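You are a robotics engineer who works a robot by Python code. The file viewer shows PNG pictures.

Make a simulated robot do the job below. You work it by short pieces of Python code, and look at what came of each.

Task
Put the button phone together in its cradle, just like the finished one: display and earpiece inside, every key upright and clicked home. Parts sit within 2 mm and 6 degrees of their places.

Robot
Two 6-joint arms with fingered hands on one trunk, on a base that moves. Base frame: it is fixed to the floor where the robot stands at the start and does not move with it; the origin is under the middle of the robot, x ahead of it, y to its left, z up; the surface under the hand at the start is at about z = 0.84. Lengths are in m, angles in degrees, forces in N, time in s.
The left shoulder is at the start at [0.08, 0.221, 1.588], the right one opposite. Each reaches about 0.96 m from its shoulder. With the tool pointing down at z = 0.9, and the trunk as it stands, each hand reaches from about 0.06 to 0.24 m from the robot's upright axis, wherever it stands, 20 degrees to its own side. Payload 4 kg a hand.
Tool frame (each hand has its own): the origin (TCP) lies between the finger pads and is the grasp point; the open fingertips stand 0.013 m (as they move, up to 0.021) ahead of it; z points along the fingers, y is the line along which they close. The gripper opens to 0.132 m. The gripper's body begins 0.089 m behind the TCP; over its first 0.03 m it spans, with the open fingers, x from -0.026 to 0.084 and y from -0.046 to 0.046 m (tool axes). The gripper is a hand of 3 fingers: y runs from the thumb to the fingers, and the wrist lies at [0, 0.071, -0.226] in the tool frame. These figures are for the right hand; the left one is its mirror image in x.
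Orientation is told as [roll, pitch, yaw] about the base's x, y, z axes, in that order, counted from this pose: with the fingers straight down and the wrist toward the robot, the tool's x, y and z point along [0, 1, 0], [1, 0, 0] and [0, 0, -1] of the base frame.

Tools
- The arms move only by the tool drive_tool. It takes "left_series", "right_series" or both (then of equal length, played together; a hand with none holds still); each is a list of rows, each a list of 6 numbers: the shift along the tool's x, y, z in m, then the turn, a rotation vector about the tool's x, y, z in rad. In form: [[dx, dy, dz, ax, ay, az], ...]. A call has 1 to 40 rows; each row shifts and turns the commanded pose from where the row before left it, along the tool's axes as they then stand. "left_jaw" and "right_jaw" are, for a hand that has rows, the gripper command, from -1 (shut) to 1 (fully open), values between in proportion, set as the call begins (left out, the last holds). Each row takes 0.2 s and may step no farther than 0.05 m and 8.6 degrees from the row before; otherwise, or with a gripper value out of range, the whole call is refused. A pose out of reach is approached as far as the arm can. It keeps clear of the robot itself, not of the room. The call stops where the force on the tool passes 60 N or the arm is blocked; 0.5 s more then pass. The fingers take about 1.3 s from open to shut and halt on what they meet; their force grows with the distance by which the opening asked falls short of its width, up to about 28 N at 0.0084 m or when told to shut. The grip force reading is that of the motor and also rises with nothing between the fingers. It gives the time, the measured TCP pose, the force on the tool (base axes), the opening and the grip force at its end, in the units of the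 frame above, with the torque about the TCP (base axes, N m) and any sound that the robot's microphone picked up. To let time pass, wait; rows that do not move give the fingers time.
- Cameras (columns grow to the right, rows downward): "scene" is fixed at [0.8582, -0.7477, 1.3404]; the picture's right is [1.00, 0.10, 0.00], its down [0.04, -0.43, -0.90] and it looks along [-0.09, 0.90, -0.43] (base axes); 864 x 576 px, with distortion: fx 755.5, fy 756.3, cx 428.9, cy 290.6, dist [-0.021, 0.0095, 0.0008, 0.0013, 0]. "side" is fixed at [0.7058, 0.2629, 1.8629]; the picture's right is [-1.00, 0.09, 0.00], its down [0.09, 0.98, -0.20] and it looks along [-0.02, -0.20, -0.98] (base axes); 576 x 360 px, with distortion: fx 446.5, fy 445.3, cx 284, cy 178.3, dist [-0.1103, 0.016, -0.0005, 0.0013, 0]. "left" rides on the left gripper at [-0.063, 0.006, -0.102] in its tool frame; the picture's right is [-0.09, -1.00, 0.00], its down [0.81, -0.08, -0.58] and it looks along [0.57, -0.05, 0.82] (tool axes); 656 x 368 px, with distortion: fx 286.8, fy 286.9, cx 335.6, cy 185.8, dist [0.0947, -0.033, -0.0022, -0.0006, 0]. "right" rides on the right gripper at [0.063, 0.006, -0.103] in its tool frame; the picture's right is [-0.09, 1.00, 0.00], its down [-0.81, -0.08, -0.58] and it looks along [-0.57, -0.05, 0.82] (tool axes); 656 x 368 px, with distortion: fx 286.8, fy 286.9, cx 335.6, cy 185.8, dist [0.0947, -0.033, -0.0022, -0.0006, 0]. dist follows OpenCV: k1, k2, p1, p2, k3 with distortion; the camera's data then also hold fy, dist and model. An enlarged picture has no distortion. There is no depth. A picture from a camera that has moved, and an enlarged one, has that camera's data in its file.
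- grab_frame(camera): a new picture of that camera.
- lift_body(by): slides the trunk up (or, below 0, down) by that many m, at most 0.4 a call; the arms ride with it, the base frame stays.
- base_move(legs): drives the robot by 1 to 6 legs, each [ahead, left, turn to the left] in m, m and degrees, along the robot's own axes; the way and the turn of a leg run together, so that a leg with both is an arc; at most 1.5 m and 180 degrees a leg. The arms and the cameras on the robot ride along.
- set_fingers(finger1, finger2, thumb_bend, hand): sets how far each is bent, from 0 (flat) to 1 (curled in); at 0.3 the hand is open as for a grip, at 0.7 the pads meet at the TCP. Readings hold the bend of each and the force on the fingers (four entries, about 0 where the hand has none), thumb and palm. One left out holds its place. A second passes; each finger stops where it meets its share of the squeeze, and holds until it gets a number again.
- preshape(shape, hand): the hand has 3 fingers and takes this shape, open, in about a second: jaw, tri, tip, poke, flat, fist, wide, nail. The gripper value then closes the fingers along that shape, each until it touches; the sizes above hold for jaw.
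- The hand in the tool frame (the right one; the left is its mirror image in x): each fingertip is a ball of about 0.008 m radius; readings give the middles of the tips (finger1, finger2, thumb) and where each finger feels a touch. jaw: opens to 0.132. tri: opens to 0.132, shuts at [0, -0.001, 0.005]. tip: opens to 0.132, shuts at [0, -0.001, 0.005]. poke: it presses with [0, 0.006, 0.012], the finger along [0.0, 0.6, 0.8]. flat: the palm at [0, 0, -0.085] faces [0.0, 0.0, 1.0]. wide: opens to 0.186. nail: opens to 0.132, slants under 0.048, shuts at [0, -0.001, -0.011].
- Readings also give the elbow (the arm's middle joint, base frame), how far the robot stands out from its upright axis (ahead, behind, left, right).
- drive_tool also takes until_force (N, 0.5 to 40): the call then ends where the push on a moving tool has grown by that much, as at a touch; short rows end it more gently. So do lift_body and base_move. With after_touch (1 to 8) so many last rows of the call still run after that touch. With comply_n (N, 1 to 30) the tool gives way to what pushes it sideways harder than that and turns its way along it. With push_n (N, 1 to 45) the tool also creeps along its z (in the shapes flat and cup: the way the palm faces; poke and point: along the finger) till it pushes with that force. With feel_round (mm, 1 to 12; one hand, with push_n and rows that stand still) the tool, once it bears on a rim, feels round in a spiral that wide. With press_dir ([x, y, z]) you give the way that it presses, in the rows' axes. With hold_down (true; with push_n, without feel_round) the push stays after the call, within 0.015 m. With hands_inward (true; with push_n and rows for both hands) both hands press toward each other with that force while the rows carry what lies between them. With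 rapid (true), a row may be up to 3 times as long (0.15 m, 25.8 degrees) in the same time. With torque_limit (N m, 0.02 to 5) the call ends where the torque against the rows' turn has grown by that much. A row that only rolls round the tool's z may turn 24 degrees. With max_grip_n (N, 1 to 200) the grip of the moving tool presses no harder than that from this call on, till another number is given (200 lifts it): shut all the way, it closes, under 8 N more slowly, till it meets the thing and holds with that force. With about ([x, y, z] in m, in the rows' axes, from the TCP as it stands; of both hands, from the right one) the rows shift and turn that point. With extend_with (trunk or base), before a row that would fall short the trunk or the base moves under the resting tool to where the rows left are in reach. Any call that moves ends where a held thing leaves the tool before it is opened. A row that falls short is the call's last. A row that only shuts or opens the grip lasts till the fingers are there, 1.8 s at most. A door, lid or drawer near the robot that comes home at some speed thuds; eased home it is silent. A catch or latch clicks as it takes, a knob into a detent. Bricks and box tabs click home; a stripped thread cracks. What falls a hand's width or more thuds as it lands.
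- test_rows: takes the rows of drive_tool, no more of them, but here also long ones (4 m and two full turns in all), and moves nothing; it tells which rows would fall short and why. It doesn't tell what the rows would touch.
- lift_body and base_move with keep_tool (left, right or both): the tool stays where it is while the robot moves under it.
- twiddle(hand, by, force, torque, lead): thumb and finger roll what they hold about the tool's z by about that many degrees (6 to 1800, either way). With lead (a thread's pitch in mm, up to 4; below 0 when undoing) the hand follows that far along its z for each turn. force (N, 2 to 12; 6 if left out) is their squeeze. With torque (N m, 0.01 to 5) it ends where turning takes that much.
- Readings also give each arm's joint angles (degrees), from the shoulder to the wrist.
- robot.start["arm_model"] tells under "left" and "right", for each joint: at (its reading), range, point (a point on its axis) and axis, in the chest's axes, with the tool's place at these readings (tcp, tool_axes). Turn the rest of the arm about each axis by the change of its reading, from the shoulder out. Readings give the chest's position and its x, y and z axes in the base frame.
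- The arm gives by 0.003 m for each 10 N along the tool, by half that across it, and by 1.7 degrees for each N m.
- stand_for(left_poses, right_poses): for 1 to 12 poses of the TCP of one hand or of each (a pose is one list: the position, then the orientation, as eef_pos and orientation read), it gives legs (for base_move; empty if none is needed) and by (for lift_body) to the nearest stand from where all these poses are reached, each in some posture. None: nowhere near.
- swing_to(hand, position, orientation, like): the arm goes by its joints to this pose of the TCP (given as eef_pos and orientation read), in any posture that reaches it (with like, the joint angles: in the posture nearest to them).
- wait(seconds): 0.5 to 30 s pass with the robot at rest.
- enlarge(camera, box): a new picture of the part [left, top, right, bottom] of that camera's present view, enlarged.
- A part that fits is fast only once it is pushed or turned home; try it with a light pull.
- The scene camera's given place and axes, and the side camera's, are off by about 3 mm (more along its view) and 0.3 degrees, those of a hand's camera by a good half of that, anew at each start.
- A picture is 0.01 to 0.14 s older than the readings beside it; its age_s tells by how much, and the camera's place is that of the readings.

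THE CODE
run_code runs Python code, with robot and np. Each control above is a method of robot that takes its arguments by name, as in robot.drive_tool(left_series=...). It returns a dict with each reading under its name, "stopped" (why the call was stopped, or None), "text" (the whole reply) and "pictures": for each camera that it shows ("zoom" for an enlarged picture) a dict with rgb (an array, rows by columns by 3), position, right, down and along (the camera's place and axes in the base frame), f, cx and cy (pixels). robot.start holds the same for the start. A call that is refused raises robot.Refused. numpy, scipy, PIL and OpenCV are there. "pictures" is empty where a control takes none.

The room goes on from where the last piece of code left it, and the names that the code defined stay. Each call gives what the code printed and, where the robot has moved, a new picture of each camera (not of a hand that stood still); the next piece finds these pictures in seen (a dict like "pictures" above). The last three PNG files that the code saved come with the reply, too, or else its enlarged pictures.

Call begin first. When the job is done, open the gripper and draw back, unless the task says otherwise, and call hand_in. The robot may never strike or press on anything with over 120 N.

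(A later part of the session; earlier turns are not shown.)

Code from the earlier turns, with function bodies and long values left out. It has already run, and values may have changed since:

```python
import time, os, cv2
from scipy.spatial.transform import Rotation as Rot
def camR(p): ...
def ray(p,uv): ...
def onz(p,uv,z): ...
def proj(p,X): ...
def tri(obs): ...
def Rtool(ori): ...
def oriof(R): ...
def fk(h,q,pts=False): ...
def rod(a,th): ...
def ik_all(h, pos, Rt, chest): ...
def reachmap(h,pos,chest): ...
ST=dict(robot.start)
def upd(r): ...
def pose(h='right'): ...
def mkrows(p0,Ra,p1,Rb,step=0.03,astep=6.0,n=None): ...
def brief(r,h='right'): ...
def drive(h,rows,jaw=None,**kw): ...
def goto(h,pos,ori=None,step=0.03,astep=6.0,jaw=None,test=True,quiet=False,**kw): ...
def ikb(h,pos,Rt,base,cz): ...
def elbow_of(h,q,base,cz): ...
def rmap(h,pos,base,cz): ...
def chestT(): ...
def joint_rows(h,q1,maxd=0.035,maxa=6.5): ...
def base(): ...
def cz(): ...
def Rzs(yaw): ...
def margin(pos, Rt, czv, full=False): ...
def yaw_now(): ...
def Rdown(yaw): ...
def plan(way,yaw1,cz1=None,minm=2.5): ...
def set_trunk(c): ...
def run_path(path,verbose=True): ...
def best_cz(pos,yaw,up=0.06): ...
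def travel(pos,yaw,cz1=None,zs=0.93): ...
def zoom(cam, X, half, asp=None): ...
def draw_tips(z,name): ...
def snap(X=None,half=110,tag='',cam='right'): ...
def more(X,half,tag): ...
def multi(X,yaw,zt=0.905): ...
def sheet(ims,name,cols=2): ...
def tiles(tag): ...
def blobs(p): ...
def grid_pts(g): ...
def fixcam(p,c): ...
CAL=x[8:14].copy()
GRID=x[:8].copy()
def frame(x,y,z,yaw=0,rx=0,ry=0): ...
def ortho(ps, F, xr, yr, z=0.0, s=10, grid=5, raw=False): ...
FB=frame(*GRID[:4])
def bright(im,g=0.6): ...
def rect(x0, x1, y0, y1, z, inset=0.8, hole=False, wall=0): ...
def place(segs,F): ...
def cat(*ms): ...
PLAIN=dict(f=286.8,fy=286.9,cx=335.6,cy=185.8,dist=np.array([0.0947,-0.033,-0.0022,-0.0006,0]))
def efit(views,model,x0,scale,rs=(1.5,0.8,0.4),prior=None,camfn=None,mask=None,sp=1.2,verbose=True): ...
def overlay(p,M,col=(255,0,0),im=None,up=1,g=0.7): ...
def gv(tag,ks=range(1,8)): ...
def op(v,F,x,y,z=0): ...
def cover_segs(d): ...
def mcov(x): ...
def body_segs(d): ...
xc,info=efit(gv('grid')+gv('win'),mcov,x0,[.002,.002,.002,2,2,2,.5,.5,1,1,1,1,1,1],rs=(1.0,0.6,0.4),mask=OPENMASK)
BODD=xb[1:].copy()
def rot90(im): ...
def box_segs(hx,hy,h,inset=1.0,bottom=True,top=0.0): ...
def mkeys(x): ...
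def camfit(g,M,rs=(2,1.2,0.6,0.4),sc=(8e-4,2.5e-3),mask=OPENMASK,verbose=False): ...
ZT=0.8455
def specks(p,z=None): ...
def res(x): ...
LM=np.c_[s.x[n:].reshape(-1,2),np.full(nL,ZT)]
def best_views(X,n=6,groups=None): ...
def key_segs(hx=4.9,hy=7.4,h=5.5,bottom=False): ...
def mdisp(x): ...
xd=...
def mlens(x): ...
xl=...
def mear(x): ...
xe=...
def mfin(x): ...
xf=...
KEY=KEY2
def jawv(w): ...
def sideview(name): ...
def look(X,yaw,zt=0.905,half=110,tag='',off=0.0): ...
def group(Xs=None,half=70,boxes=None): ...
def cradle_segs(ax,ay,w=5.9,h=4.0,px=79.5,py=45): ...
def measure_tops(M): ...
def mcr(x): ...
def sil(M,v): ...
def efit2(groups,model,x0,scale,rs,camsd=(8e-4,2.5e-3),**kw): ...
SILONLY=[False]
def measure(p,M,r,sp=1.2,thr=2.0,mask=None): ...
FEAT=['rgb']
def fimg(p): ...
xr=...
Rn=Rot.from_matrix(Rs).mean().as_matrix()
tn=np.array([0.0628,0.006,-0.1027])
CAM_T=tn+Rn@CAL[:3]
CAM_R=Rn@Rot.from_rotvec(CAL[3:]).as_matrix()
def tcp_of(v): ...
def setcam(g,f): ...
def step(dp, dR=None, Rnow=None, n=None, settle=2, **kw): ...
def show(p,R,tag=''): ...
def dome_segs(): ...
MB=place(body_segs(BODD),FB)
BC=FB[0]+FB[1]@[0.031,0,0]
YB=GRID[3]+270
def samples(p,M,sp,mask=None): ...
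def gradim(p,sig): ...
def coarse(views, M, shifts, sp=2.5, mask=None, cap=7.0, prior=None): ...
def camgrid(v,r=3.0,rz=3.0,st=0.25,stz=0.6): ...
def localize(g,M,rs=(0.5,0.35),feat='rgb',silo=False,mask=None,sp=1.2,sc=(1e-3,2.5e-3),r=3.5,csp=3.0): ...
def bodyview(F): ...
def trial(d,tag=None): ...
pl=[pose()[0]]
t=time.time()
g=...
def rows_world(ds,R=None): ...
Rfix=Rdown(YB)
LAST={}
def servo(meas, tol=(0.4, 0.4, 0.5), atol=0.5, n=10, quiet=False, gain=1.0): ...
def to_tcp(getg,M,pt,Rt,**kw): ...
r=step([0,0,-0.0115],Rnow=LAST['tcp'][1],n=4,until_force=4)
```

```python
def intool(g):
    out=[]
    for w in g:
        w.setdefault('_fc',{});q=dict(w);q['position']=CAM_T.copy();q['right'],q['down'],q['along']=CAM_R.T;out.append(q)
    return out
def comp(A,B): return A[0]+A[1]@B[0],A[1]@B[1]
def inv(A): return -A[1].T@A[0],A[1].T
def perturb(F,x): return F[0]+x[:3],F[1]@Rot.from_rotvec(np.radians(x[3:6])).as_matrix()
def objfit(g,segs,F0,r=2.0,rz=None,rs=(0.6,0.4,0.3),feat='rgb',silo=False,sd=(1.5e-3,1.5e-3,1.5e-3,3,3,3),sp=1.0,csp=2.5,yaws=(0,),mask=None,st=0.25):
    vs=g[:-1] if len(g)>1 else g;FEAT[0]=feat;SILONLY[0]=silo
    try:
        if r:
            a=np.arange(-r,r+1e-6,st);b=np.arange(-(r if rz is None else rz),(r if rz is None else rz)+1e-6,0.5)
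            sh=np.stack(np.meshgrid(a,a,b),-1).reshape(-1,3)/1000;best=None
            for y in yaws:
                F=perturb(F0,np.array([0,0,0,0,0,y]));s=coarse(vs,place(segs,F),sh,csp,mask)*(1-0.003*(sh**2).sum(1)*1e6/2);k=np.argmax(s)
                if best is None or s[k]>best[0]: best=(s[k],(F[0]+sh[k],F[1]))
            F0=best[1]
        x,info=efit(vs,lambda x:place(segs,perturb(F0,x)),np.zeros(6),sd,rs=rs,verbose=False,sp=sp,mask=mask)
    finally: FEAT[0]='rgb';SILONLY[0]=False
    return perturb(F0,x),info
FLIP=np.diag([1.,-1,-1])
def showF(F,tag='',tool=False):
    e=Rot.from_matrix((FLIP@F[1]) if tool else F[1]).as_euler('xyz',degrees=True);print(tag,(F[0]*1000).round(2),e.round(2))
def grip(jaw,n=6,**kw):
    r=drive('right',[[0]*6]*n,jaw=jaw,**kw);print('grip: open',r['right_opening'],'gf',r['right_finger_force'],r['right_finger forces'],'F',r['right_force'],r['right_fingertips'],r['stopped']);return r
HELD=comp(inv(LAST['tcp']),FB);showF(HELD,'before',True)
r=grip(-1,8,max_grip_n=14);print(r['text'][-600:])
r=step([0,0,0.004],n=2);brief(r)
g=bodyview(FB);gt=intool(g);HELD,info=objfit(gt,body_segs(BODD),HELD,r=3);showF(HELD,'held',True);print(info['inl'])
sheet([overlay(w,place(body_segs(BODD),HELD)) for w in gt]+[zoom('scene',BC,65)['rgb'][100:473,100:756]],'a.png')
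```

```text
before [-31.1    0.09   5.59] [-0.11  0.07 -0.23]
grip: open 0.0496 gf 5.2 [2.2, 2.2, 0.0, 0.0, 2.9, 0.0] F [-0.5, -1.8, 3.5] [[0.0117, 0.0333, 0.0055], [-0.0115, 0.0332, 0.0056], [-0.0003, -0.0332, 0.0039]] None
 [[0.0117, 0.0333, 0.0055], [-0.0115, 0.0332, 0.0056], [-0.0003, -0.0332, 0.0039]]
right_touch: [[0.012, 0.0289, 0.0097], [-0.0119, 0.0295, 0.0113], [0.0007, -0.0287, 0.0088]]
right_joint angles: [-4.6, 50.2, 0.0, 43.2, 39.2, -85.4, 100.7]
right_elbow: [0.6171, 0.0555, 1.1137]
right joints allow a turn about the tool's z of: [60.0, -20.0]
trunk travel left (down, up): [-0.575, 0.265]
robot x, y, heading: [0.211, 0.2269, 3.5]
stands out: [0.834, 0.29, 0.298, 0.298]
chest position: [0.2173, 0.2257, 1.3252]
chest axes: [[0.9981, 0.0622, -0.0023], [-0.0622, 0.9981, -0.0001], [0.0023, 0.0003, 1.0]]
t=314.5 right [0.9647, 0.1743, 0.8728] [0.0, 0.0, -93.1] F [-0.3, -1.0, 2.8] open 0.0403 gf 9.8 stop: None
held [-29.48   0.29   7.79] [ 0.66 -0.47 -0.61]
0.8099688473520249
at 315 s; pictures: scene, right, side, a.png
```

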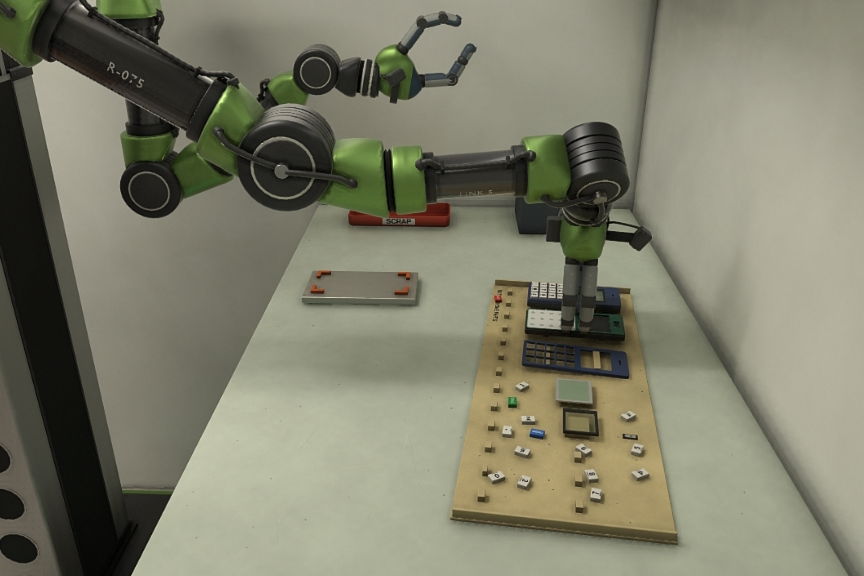

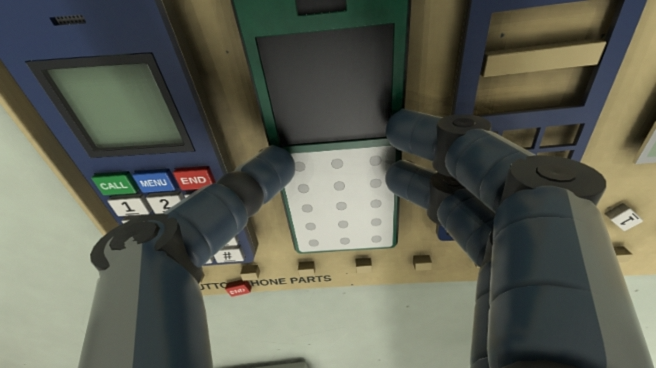

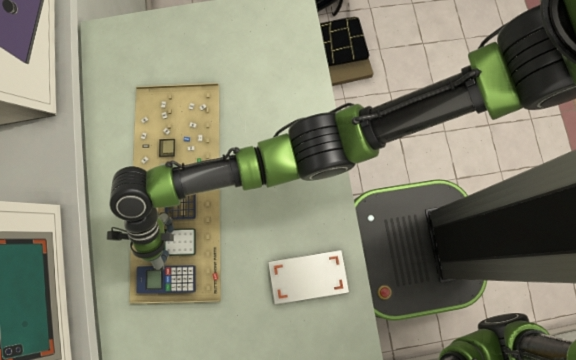

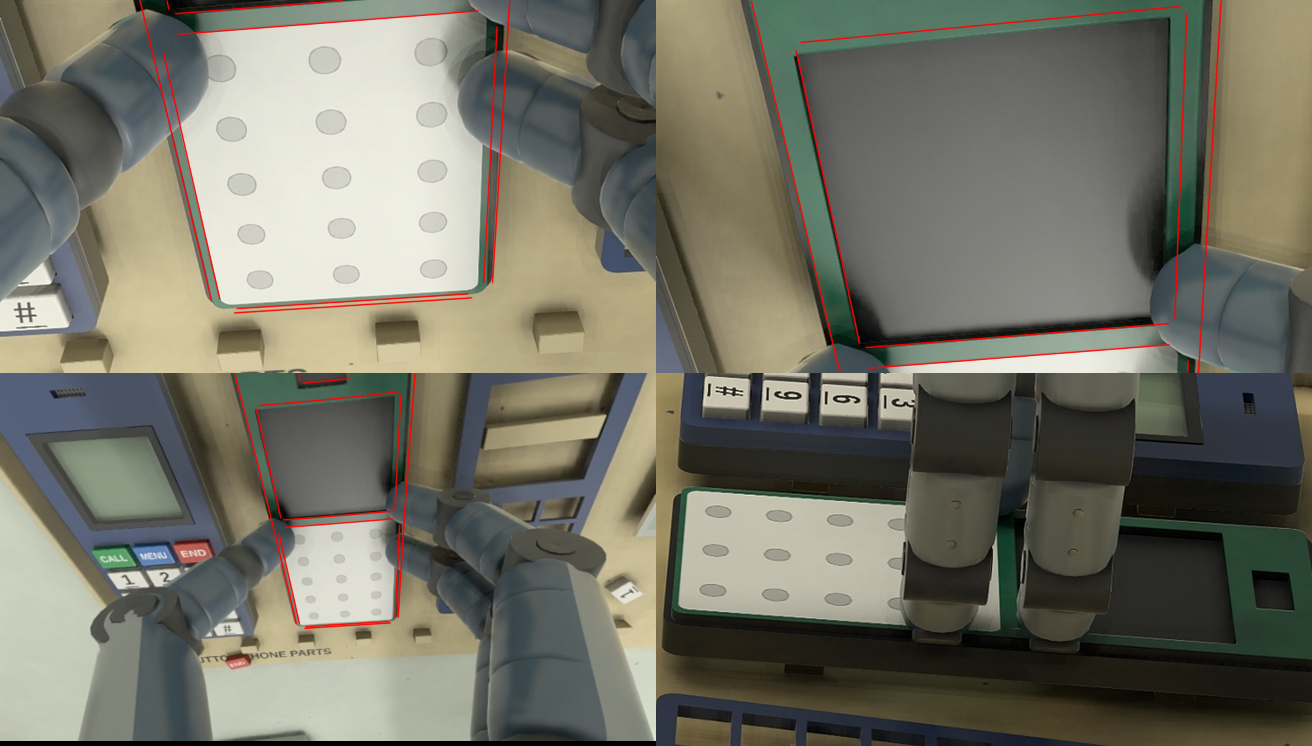

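```python
grip(jawv(0.064),5);step([0,0,0.015],n=3)
g=bodyview(FB);info=localize(g,MB);show(*tcp_of(g[0]),'tcp');print(info['inl'],pose()[0])
grip(jawv(0.040),5)
p=tcp_of(g[0])[0];
def fmask():
    m=np.zeros((368,656),np.uint8);q=dict(PLAIN,position=CAM_T,right=CAM_R[:,0],down=CAM_R[:,1],along=CAM_R[:,2])
    T=np.array(ST['right_fingertips']);nail=ST['right_shape']=='nail' and ST['right_opening']<0.05
    for k,t in enumerate(T):
        u=proj(q,t)[0];rr=int(287*0.0095/np.linalg.norm(t-CAM_T))+1
        if k<2: ch=[t,t+([0,0.024,-0.005] if nail else [0,0.017,-0.015]),np.array([t[0],0.5*t[1]+0.042,-0.048]),np.array([t[0],0.03,-0.095])]
        else: ch=[t,t+([0,-0.017,-0.015] if nail else [0,-0.010,-0.02]),np.array([0,0.5*t[1]-0.042,-0.046]),np.array([0,-0.03,-0.095])]
        for a,b in zip(ch[:-1],ch[1:]):
            for s in np.linspace(0,1,8):
                X=a+(b-a)*s;c=proj(q,X)[0];dep=(X-CAM_T)@CAM_R[:,2]
                if np.abs(c).max()<2000: cv2.circle(m,(int(c[0]),int(c[1])),int(287*(0.0092 if a is t else 0.012)/dep),1,-1)
    return m
grip(jawv(0.022),5)
step([-0.012,0,-0.006],n=3)
for i in range(2):
    r=step([0,0,-0.010],n=10,settle=0,until_force=2.0);brief(r);r=upd(robot.wait(seconds=0.7));print(r['right_force'],r['right_finger forces'],r.get('right_touch'),r['right_fingertips'])
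    g=bodyview(FB);info=localize(g,MB,mask=fmask());show(*tcp_of(g[0]),'tcp');print(info['inl'],pose()[0])
    if i==0: step([0,0,0.003])
im=overlay(g[-1],MB);im[fmask()>0]//=2
sheet([overlay(w,MB) for w in g[:-1]]+[im,zoom('scene',BC,65)['rgb'][100:473,100:756]],'a.png')
step([0,0,0.008]);
```

```text
grip: open 0.064 gf 0.0 [0.0, 0.0, 0.0, 0.0, 0.1, 0.1] F [-0.7, 0.7, 0.0] [[0.0122, 0.0402, 0.0045], [-0.012, 0.0406, 0.0047], [-0.001, -0.0406, 0.0041]] None
tcp [964.19 173.98 886.49] [  0.31   0.12 -93.04]
0.8484288354898336 [0.9641 0.1744 0.8865]
grip: open 0.041 gf 0.1 [0.1, 0.1, 0.1, 0.1, 0.0, 0.0] F [-0.7, -0.3, 0.3] [[0.0124, 0.0281, 0.0048], [-0.0116, 0.0285, 0.0055], [0.0005, -0.0293, 0.0045]] None
grip: open 0.0209 gf 0.0 [0.0, 0.0, 0.0, 0.1, 0.0, 0.0] F [0.8, -1.1, 0.0] [[0.0115, 0.0192, 0.0048], [-0.0118, 0.02, 0.0053], [0.0, -0.0202, 0.0042]] None
t=324.8 right [0.9515, 0.1741, 0.8746] [0.0, 0.1, -93.0] F [0.4, -0.2, 0.3] open 0.0221 gf 0.0 stop: stopped in row 8 (right hand): the force on the tool changed by as much as was asked; the commanded pose now lies on the row's line, as far along as the tool got
[-0.3, 0.4, 0.3] [0.1, 0.2, 0.1, 0.0, 0.2, 0.0] None [[0.0115, 0.0192, 0.0048], [-0.0118, 0.02, 0.0053], [0.0, -0.0202, 0.0042]]
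tcp [951.77 174.1  874.01] [ -0.05   0.05 -93.01]
0.8452722063037249 [0.9515 0.1742 0.8746]
t=328.0 right [0.9517, 0.1737, 0.8748] [0.0, 0.1, -93.0] F [-0.2, -0.7, 0.4] open 0.022 gf 0.0 stop: stopped in row 7 (right hand): the force on the tool changed by as much as was asked; the commanded pose now lies on the row's line, as far along as the tool got
[-0.8, 0.2, -0.3] [0.0, 0.2, 0.0, 0.1, 0.0, 0.0] None [[0.0115, 0.0192, 0.0048], [-0.0118, 0.02, 0.0053], [0.0, -0.0202, 0.0042]]
tcp [951.53 174.02 874.02] [ -0.04   0.04 -92.99]
0.8477011494252874 [0.9516 0.1737 0.8748]
at 329 s; pictures: scene, right, side, a.png
```

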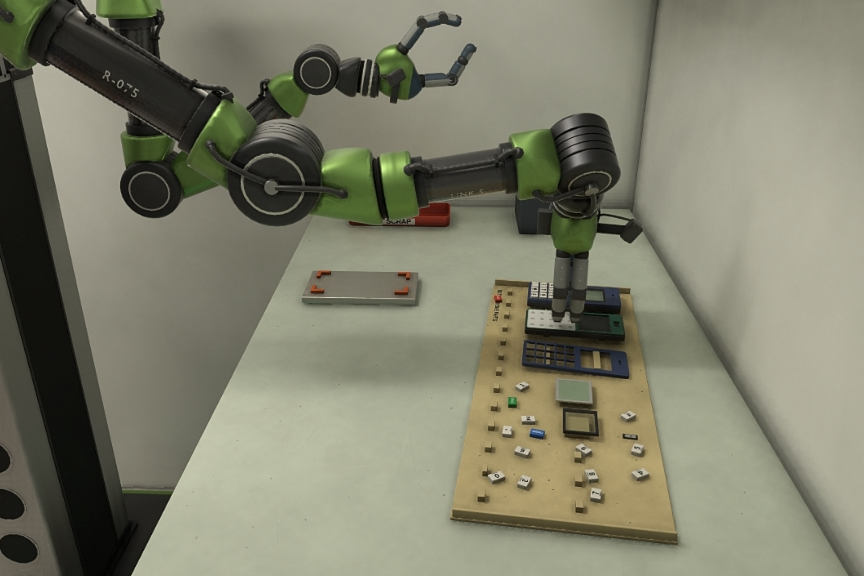

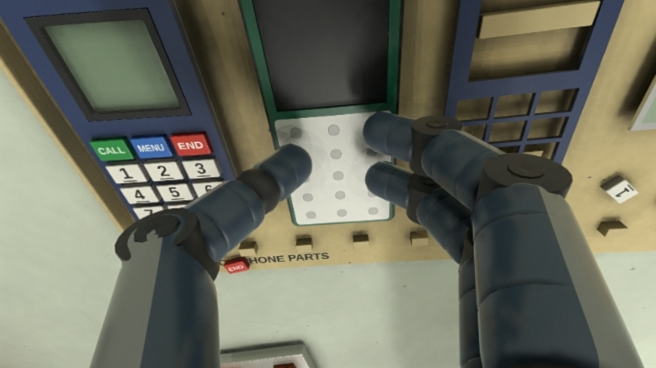

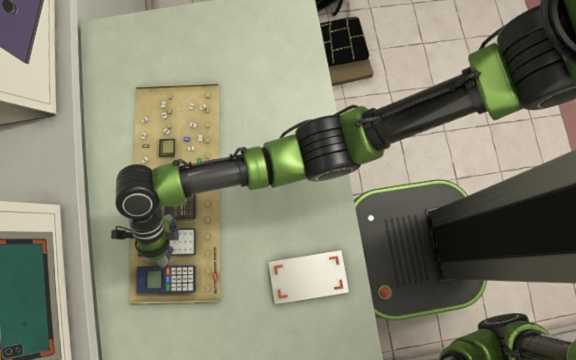

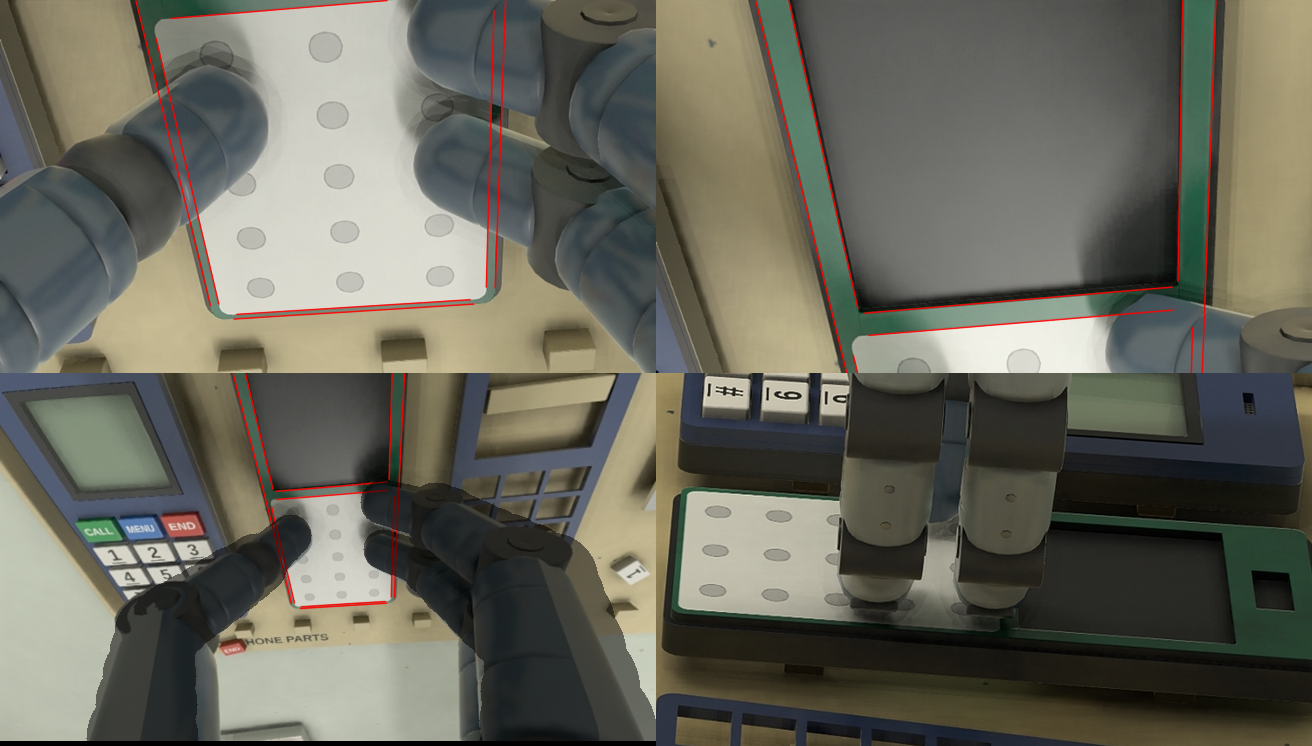

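```python
acc=[]
ims=[]
for w in(0.022,0.012,0.026,0.016):
    r=drive('right',[[0]*6]*5,jaw=jawv(w));T=np.array(r['right_fingertips'])
    g=intool(group(boxes=[[260,105,420,195],[260,140,420,230]]));acc.append((T,g))
def ball_edges(v,c,r,angs):
    d=c-v['position'];L=np.linalg.norm(d);d=d/L;a=np.cross(d,[0,1,0]);a/=np.linalg.norm(a);b=np.cross(a,d)
    cc=c-d*r*r/L;rr=r*np.sqrt(1-r*r/L/L)
    return np.array([cc+rr*(np.cos(t)*b+np.sin(t)*a) for t in angs])
def mballs(T,v,x):
    segs=[]
    for k,t in enumerate(T):
        base_=np.pi if k<2 else 0
        angs=base_+np.radians(np.arange(-75,76,10.))
        if k==2: angs=angs+np.radians(-20)
        P_=ball_edges(v,t+x[:3],x[3] if k<2 else x[4],angs)
        segs+=[(a*1000,b*1000,(0,0,0),0) for a,b in zip(P_[:-1],P_[1:])]
    return place(segs,(np.zeros(3),np.eye(3)))
out=[]
for T,g in acc:
    x,info=efit(g[:-1],lambda x:mballs(T,g[0],x),[0,0,-0.0015,0.0077,0.0084],[.002,.002,.002,.0003,.0003],rs=(1.5,0.8,0.5),sp=0.6);print(x*1000);out.append(x)
    ims.append(overlay(g[0],mballs(T,g[0],x)))
sheet(ims,'a.png');print(np.mean(out,0)*1000)
```

```text
edges 152 inliers 0.50
[-2.474  -0.2973  1.9186  8.0542  9.2454]
edges 153 inliers 0.60
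[-0.9118 -0.1968 -0.0588  8.014   8.1426]
edges 146 inliers 0.51
[-1.7037  0.2318  1.0812  8.0171  8.2307]
edges 153 inliers 0.59
[-1.5257  0.0799  0.0283  8.0436  8.7726]
[-1.6538 -0.0456  0.7423  8.0323  8.5978]
at 335 s; pictures: scene, right, side, a.png
```

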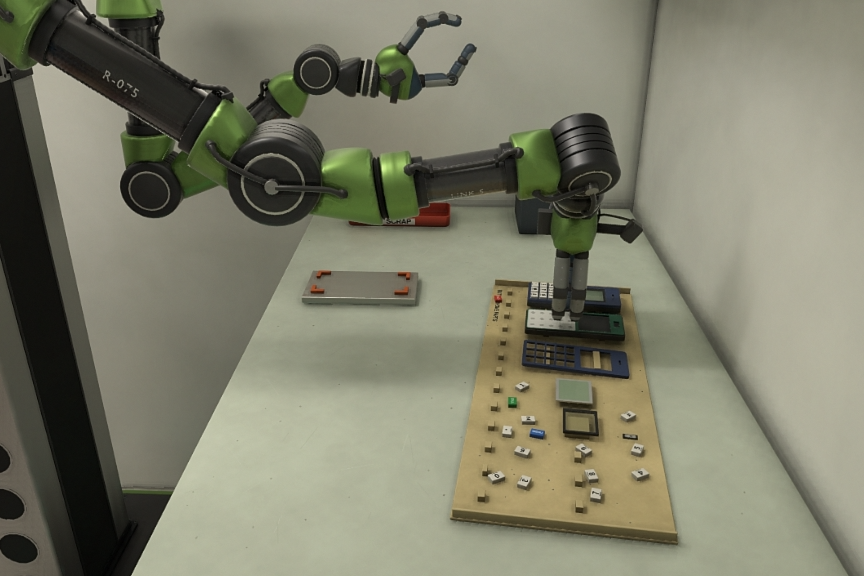

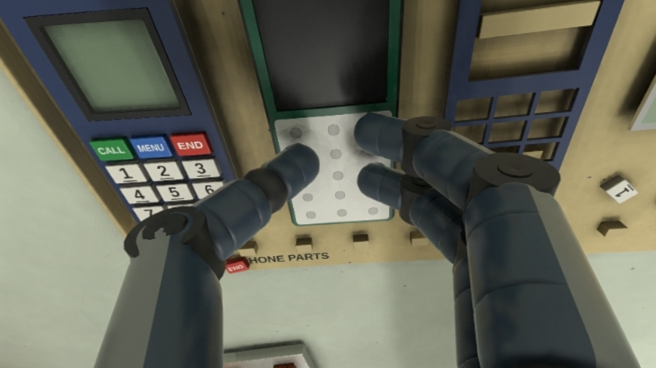

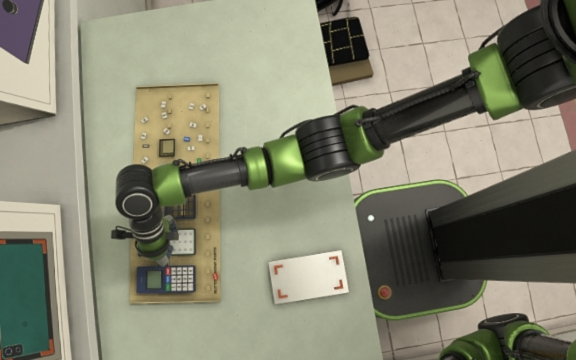

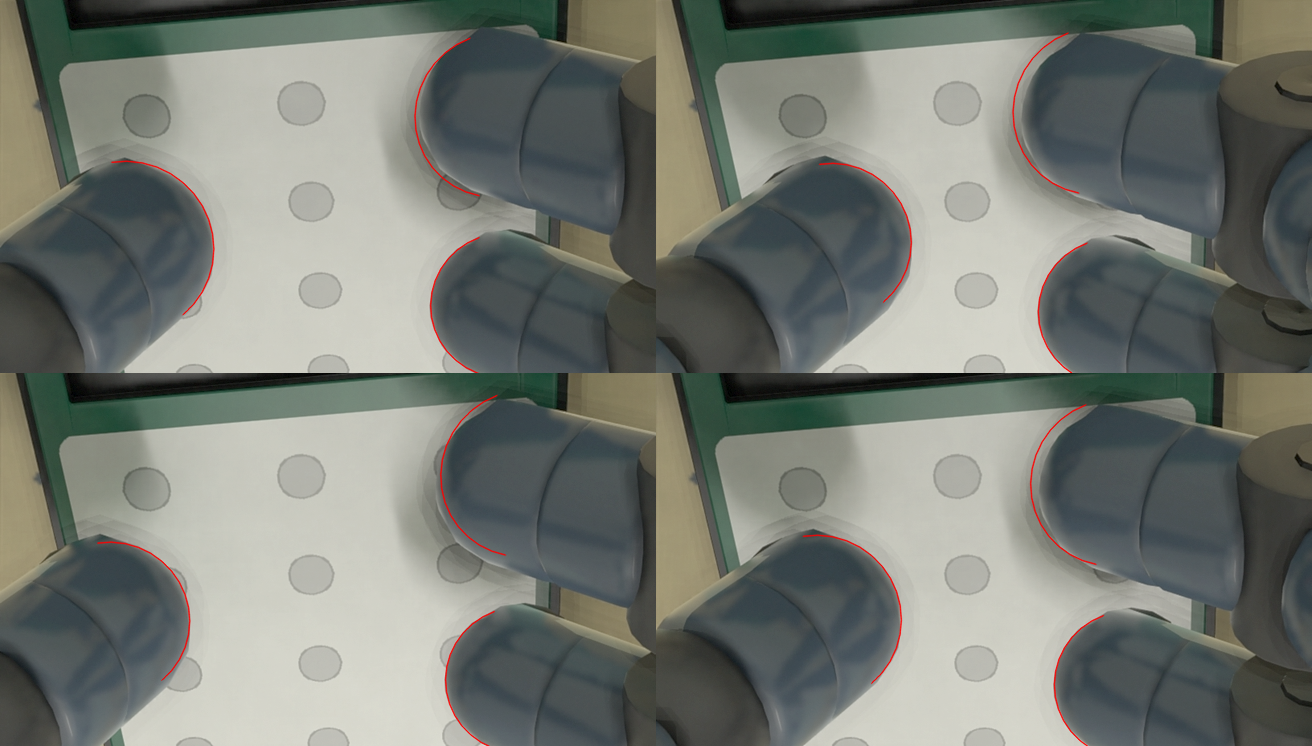

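```python
DZ=0.0019
CAL[:3]+=Rn.T@np.array([0,0,DZ]);CAM_T=tn+Rn@CAL[:3];print(CAM_T)
ZT-=DZ;LM[:,2]=ZT
for k in KEY: KEY[k][2]=0.85053-DZ
for a in(xd,xl,xe,xc,xf,xr,GRID): a[2]-=DZ
FB=frame(*GRID[:4]);FCR=frame(*xr[:4]);MB=place(body_segs(BODD),FB);BC=FB[0]+FB[1]@[0.031,0,0]
print(ZT,FB[0],FCR[0])
step([0.012,0,0.0],n=2);grip(jawv(0.065),5)
servo(to_tcp(lambda:bodyview(FB),MB,[BC[0],BC[1],0.876],Rdown(YB)),tol=(0.7,0.5,1.0),atol=0.5)
zg=FB[0][2]-0.002+0.0012+0.005
r=step([0,0,zg+0.0005-LAST['tcp'][0][2]],Rnow=LAST['tcp'][1],n=4,until_force=4);brief(r)
servo(to_tcp(lambda:bodyview(FB),MB,[BC[0],BC[1],zg],Rdown(YB)),tol=(1.0,0.6,0.5),atol=0.6)
HELD=comp(inv(LAST['tcp']),FB);showF(HELD,'before',True)
r=grip(-1,8,max_grip_n=14);print(r.get('right_touch'))
r=step([0,0,0.004],n=2);brief(r)
g=bodyview(FB);gt=intool(g);HELD,info=objfit(gt,body_segs(BODD),HELD,r=3,rz=5,mask=fmask());showF(HELD,'held',True);print(info['inl'])
sheet([overlay(w,place(body_segs(BODD),HELD)) for w in gt]+[zoom('scene',BC,65)['rgb'][100:473,100:756]],'a.png')
```

```text
[ 0.0608  0.0054 -0.1009]
0.8436 [0.9329 0.1764 0.8594] [0.6524 0.2799 0.8574]
grip: open 0.0645 gf 0.1 [0.1, 0.0, 0.0, 0.0, 0.0, 0.0] F [-0.2, -0.2, 0.1] [[0.0122, 0.0402, 0.0049], [-0.0117, 0.0399, 0.0046], [0.0, -0.0408, 0.005]] None
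  err tool mm [ 0.02 -0.69  7.02] deg [-0.1   0.31 -0.17] 
  err tool mm [0.43 0.51 0.28] deg [0.32 0.1  0.21] 
  err tool mm [-0.05 -0.22  0.39] deg [-0.18  0.02 -0.32] OK
t=340.7 right [0.9646, 0.1738, 0.8633] [-0.3, 0.1, -92.8] F [-0.1, -0.3, 0.2] open 0.0645 gf 0.1 stop: None
  err tool mm [-0.42 -0.52 -0.59] deg [-0.2  -0.06 -0.3 ] 
  err tool mm [ 0.48 -0.36 -1.15] deg [-0.13 -0.31 -0.38] 
  err tool mm [-0.18  0.    0.48] deg [-0.12 -0.36  0.15] OK
before [-31.16   0.09   4.88] [-0.1  -0.37  0.15]
grip: open 0.0481 gf 13.9 [6.5, 6.5, 0.0, 0.0, 15.9, 0.0] F [-1.7, -2.9, 10.0] [[0.0116, 0.0331, 0.0059], [-0.0112, 0.0332, 0.005], [-0.0005, -0.0307, 0.0026]] None
[[0.0105, 0.0276, 0.0071], [-0.0117, 0.0284, 0.0065], [0.0014, -0.0306, 0.0116]]
t=345.5 right [0.9637, 0.1747, 0.8708] [-0.2, -0.1, -93.4] F [-0.6, -1.3, 2.1] open 0.0464 gf 14.0 stop: None
held [-31.48  -2.66   8.2 ] [-5.76 -0.03  0.38]
0.9726443768996961
at 346 s; pictures: scene, right, side, a.png
```

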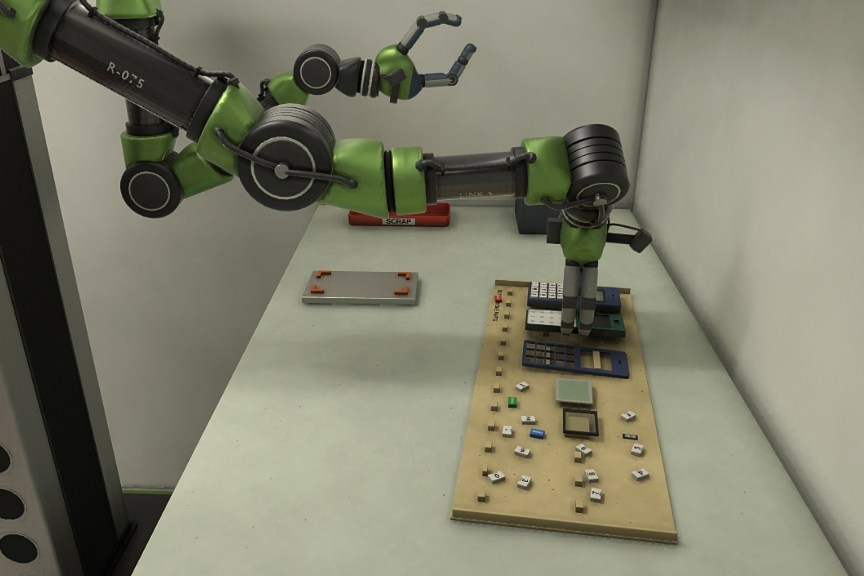

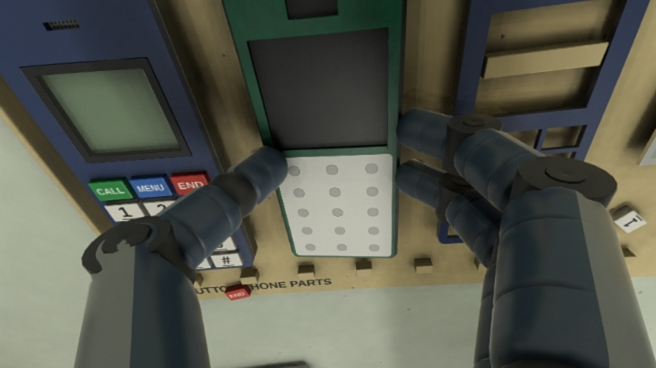

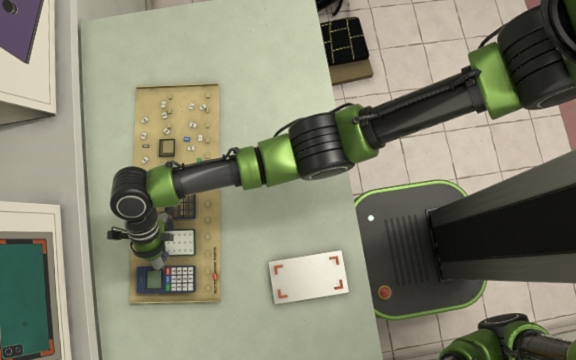

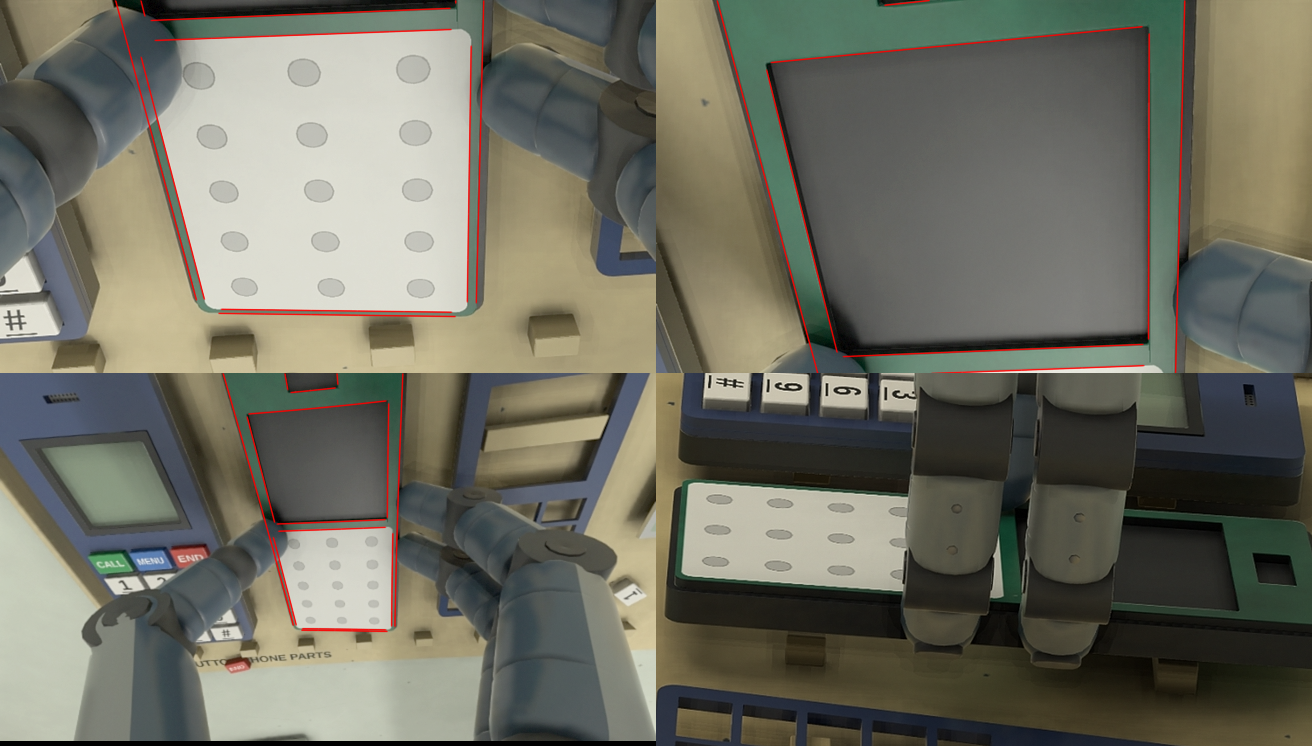

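```python
r=step([0,0,-0.003],n=3);brief(r)
r=drive('right',[[0]*6]*6,jaw=jawv(0.056));brief(r)
r=drive('right',[[0]*6]*5,jaw=jawv(0.068));brief(r)
step([0,0,0.008],n=2)
g=group([FB[0],FB[0]+[0.06,0,0],[0.93,0.095,0.853],[0.99,0.095,0.85],[0.92,0.25,0.864]],half=120)
MC=mcov(xc);info=localize(g,MC,mask=fmask());print(info['inl'],info['n']);show(*tcp_of(g[0]))
FB2,info=objfit(g,body_segs(BODD),FB,r=4,rz=0.5,mask=fmask(),yaws=(-1,0,1));showF(FB2,'body');showF(FB,'was');print(info['inl'])
sheet([overlay(w,cat(MC,place(body_segs(BODD),FB2))) for w in g],'a.png')
```

```text
t=347.0 right [0.964, 0.1749, 0.8706] [0.0, 0.0, -93.3] F [-2.2, -4.4, 6.8] open 0.0464 gf 14.3 stop: None
t=350.0 right [0.9666, 0.1753, 0.8711] [-0.1, 0.0, -93.3] F [-0.1, 0.5, 0.7] open 0.054 gf 0.0 stop: None
t=351.6 right [0.9653, 0.1743, 0.8703] [-0.1, -0.1, -93.3] F [0.2, -1.0, -0.1] open 0.0679 gf 0.1 stop: None
0.9367469879518072 332
 [965.33 174.96 873.05] [ -0.07  -0.03 -93.33]
body [933.86 179.12 859.26] [-0.1   0.13 -2.72]
was [932.91 176.41 859.39] [ 0.    0.   -3.22]
0.7974413646055437
at 353 s; pictures: scene, right, side, a.png
```

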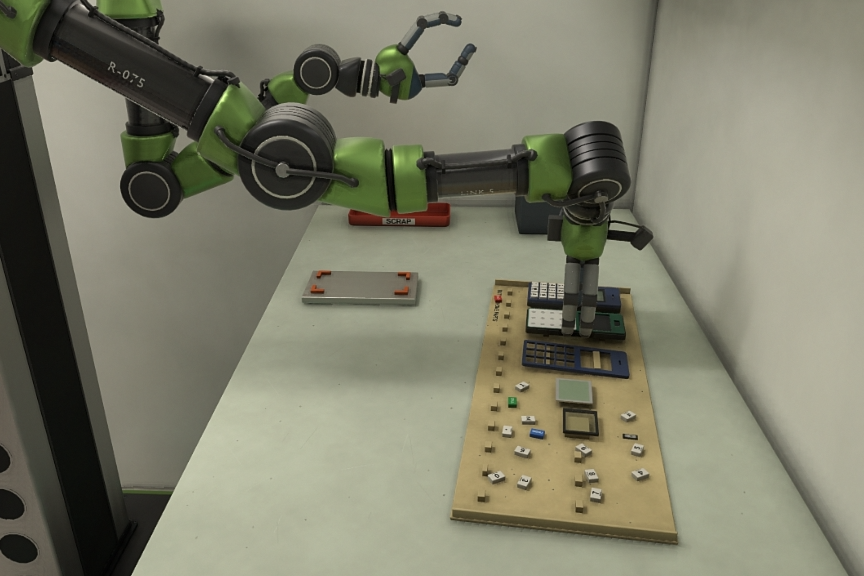

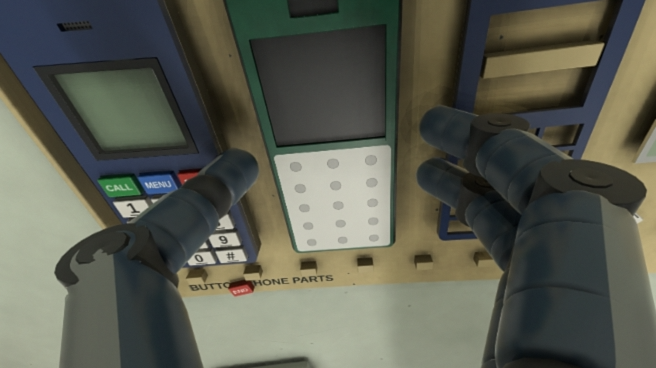

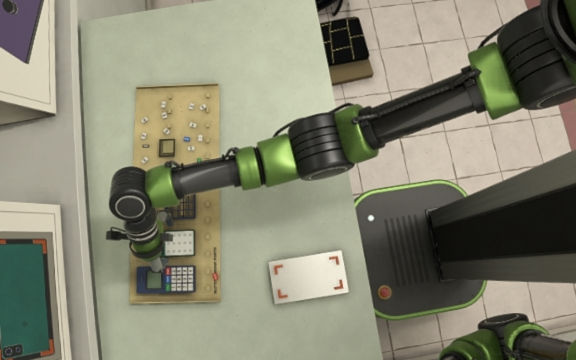

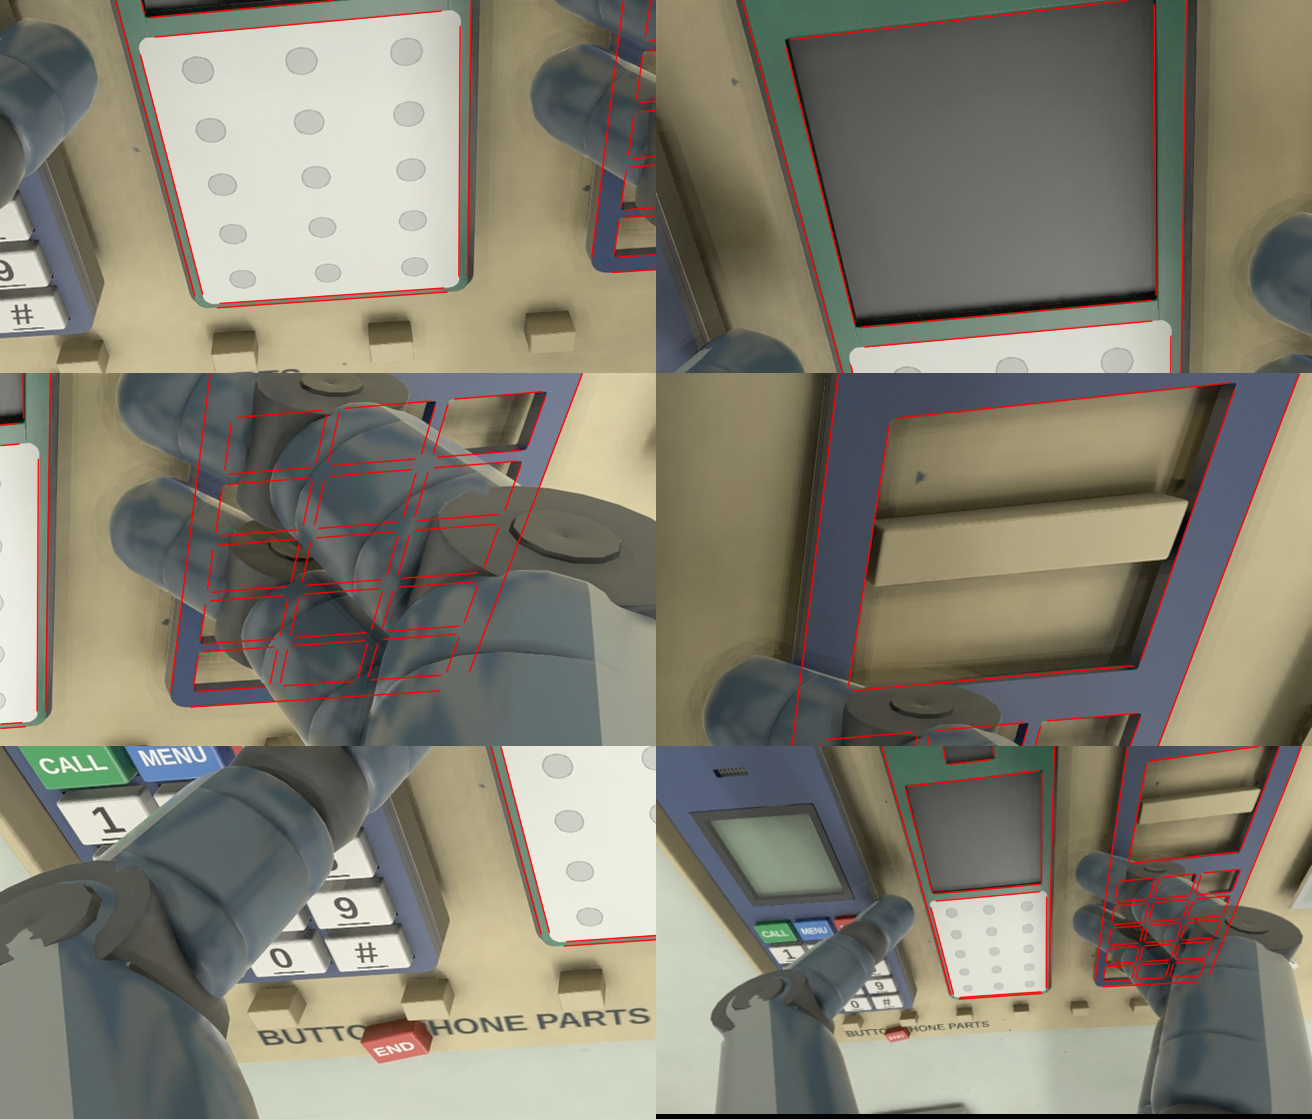

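```python
FB=frame(FB2[0][0],FB2[0][1],GRID[2],-2.72);MB=place(body_segs(BODD),FB);YB=270-2.72
BC=FB[0]+FB[1]@[0.031,-0.0008,0]
grip(jawv(0.0635),5)
mk=fmask()
servo(to_tcp(lambda:bodyview(FB),MB,[BC[0],BC[1],0.873],Rdown(YB),mask=mk),tol=(0.7,0.4,1.0),atol=0.5)
zg=0.8618
r=step([0,0,zg+0.0003-LAST['tcp'][0][2]],Rnow=LAST['tcp'][1],n=6,until_force=2.5);brief(r)
servo(to_tcp(lambda:bodyview(FB),MB,[BC[0],BC[1],zg],Rdown(YB),mask=mk),tol=(1.0,0.8,0.5),atol=0.6,n=5)
HELD=comp(inv(LAST['tcp']),FB);showF(HELD,'before',True);print(ST['right_force'],ST['right_finger forces'])
r=grip(-1,8,max_grip_n=4);print(r.get('right_touch'))
def held(segs,F0,g=None,**kw):
    gt=intool(g);F,info=objfit(gt,segs,F0,mask=fmask(),**kw);showF(F,'held (%.2f,%d)'%(info['inl'],info['n']),True);LAST['gt']=gt;LAST['hinfo']=info;return F
HELD=held(body_segs(BODD),HELD,bodyview(FB),r=2,rz=3)
r=step([0,-0.002,0.004],n=3);brief(r);print(r['right_finger forces'],r.get('right_touch'))
HELD=held(body_segs(BODD),HELD,bodyview(FB),r=2,rz=4)
r=upd(robot.wait(seconds=4));brief(r)
HELD=held(body_segs(BODD),HELD,bodyview(FB),r=2,rz=4)
sheet([overlay(w,place(body_segs(BODD),HELD)) for w in LAST['gt']]+[zoom('scene',BC,65)['rgb'][100:473,100:756]],'a.png')
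```

```text
grip: open 0.0629 gf 0.2 [0.0, 0.1, 0.1, 0.1, 0.1, 0.1] F [0.5, -0.5, 0.6] [[0.0122, 0.0397, 0.0051], [-0.0123, 0.0386, 0.0049], [0.0, -0.0406, 0.0041]] None
  err tool mm [-0.43 -1.69  0.28] deg [-0.04  0.07  0.57] 
  err tool mm [0.54 0.55 0.29] deg [0.08 0.03 0.01] 
  err tool mm [ 0.14 -0.28 -1.11] deg [ 0.02 -0.14  0.02] 
  err tool mm [-0.3  -0.11  0.09] deg [-0.02 -0.03  0.08] OK
t=357.9 right [0.9649, 0.1764, 0.8644] [-0.2, -0.1, -92.8] F [-0.2, 0.0, 0.2] open 0.0629 gf 0.2 stop: None
  err tool mm [-0.23 -0.35  1.9 ] deg [-0.05  0.13  0.09] 
  err tool mm [-0.5  -0.52 -0.06] deg [-0.13 -0.02  0.12] OK
before [-31.5   -1.25   2.37] [-0.13 -0.03  0.12]
[0.1, -1.7, 1.6] [0.0, 0.0, 0.1, 0.1, 1.8, 0.1]
grip: open 0.0567 gf 4.2 [2.0, 2.1, 0.0, 0.0, 4.2, 0.1] F [-0.3, 0.4, 0.3] [[0.012, 0.036, 0.0054], [-0.0122, 0.0352, 0.0043], [0.0004, -0.0367, 0.0038]] None
[[0.012, 0.0302, 0.0049], [-0.0121, 0.0299, 0.0051], [-0.0005, -0.0304, 0.0038]]
held (1.00,308) [-31.32  -0.2    1.48] [-0.12 -0.14 -0.03]
t=361.9 right [0.9648, 0.1738, 0.8653] [-0.2, -0.1, -92.8] F [-0.4, 0.6, 0.1] open 0.0567 gf 4.2 stop: None
[2.0, 2.1, 0.1, 0.1, 4.1, 0.0] [[0.0122, 0.0307, 0.0052], [-0.0123, 0.0297, 0.0054], [0.0002, -0.0302, 0.004]]
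held (1.00,324) [-31.33  -0.18   1.63] [-0.23 -0.35 -0.02]
t=365.9 right [0.9647, 0.1738, 0.8652] [-0.2, -0.1, -92.8] F [-0.2, 1.0, 0.1] open 0.0567 gf 4.0 stop: None
held (1.00,324) [-31.33  -0.18   1.64] [-0.22 -0.34 -0.02]
at 366 s; pictures: scene, right, side, a.png
```

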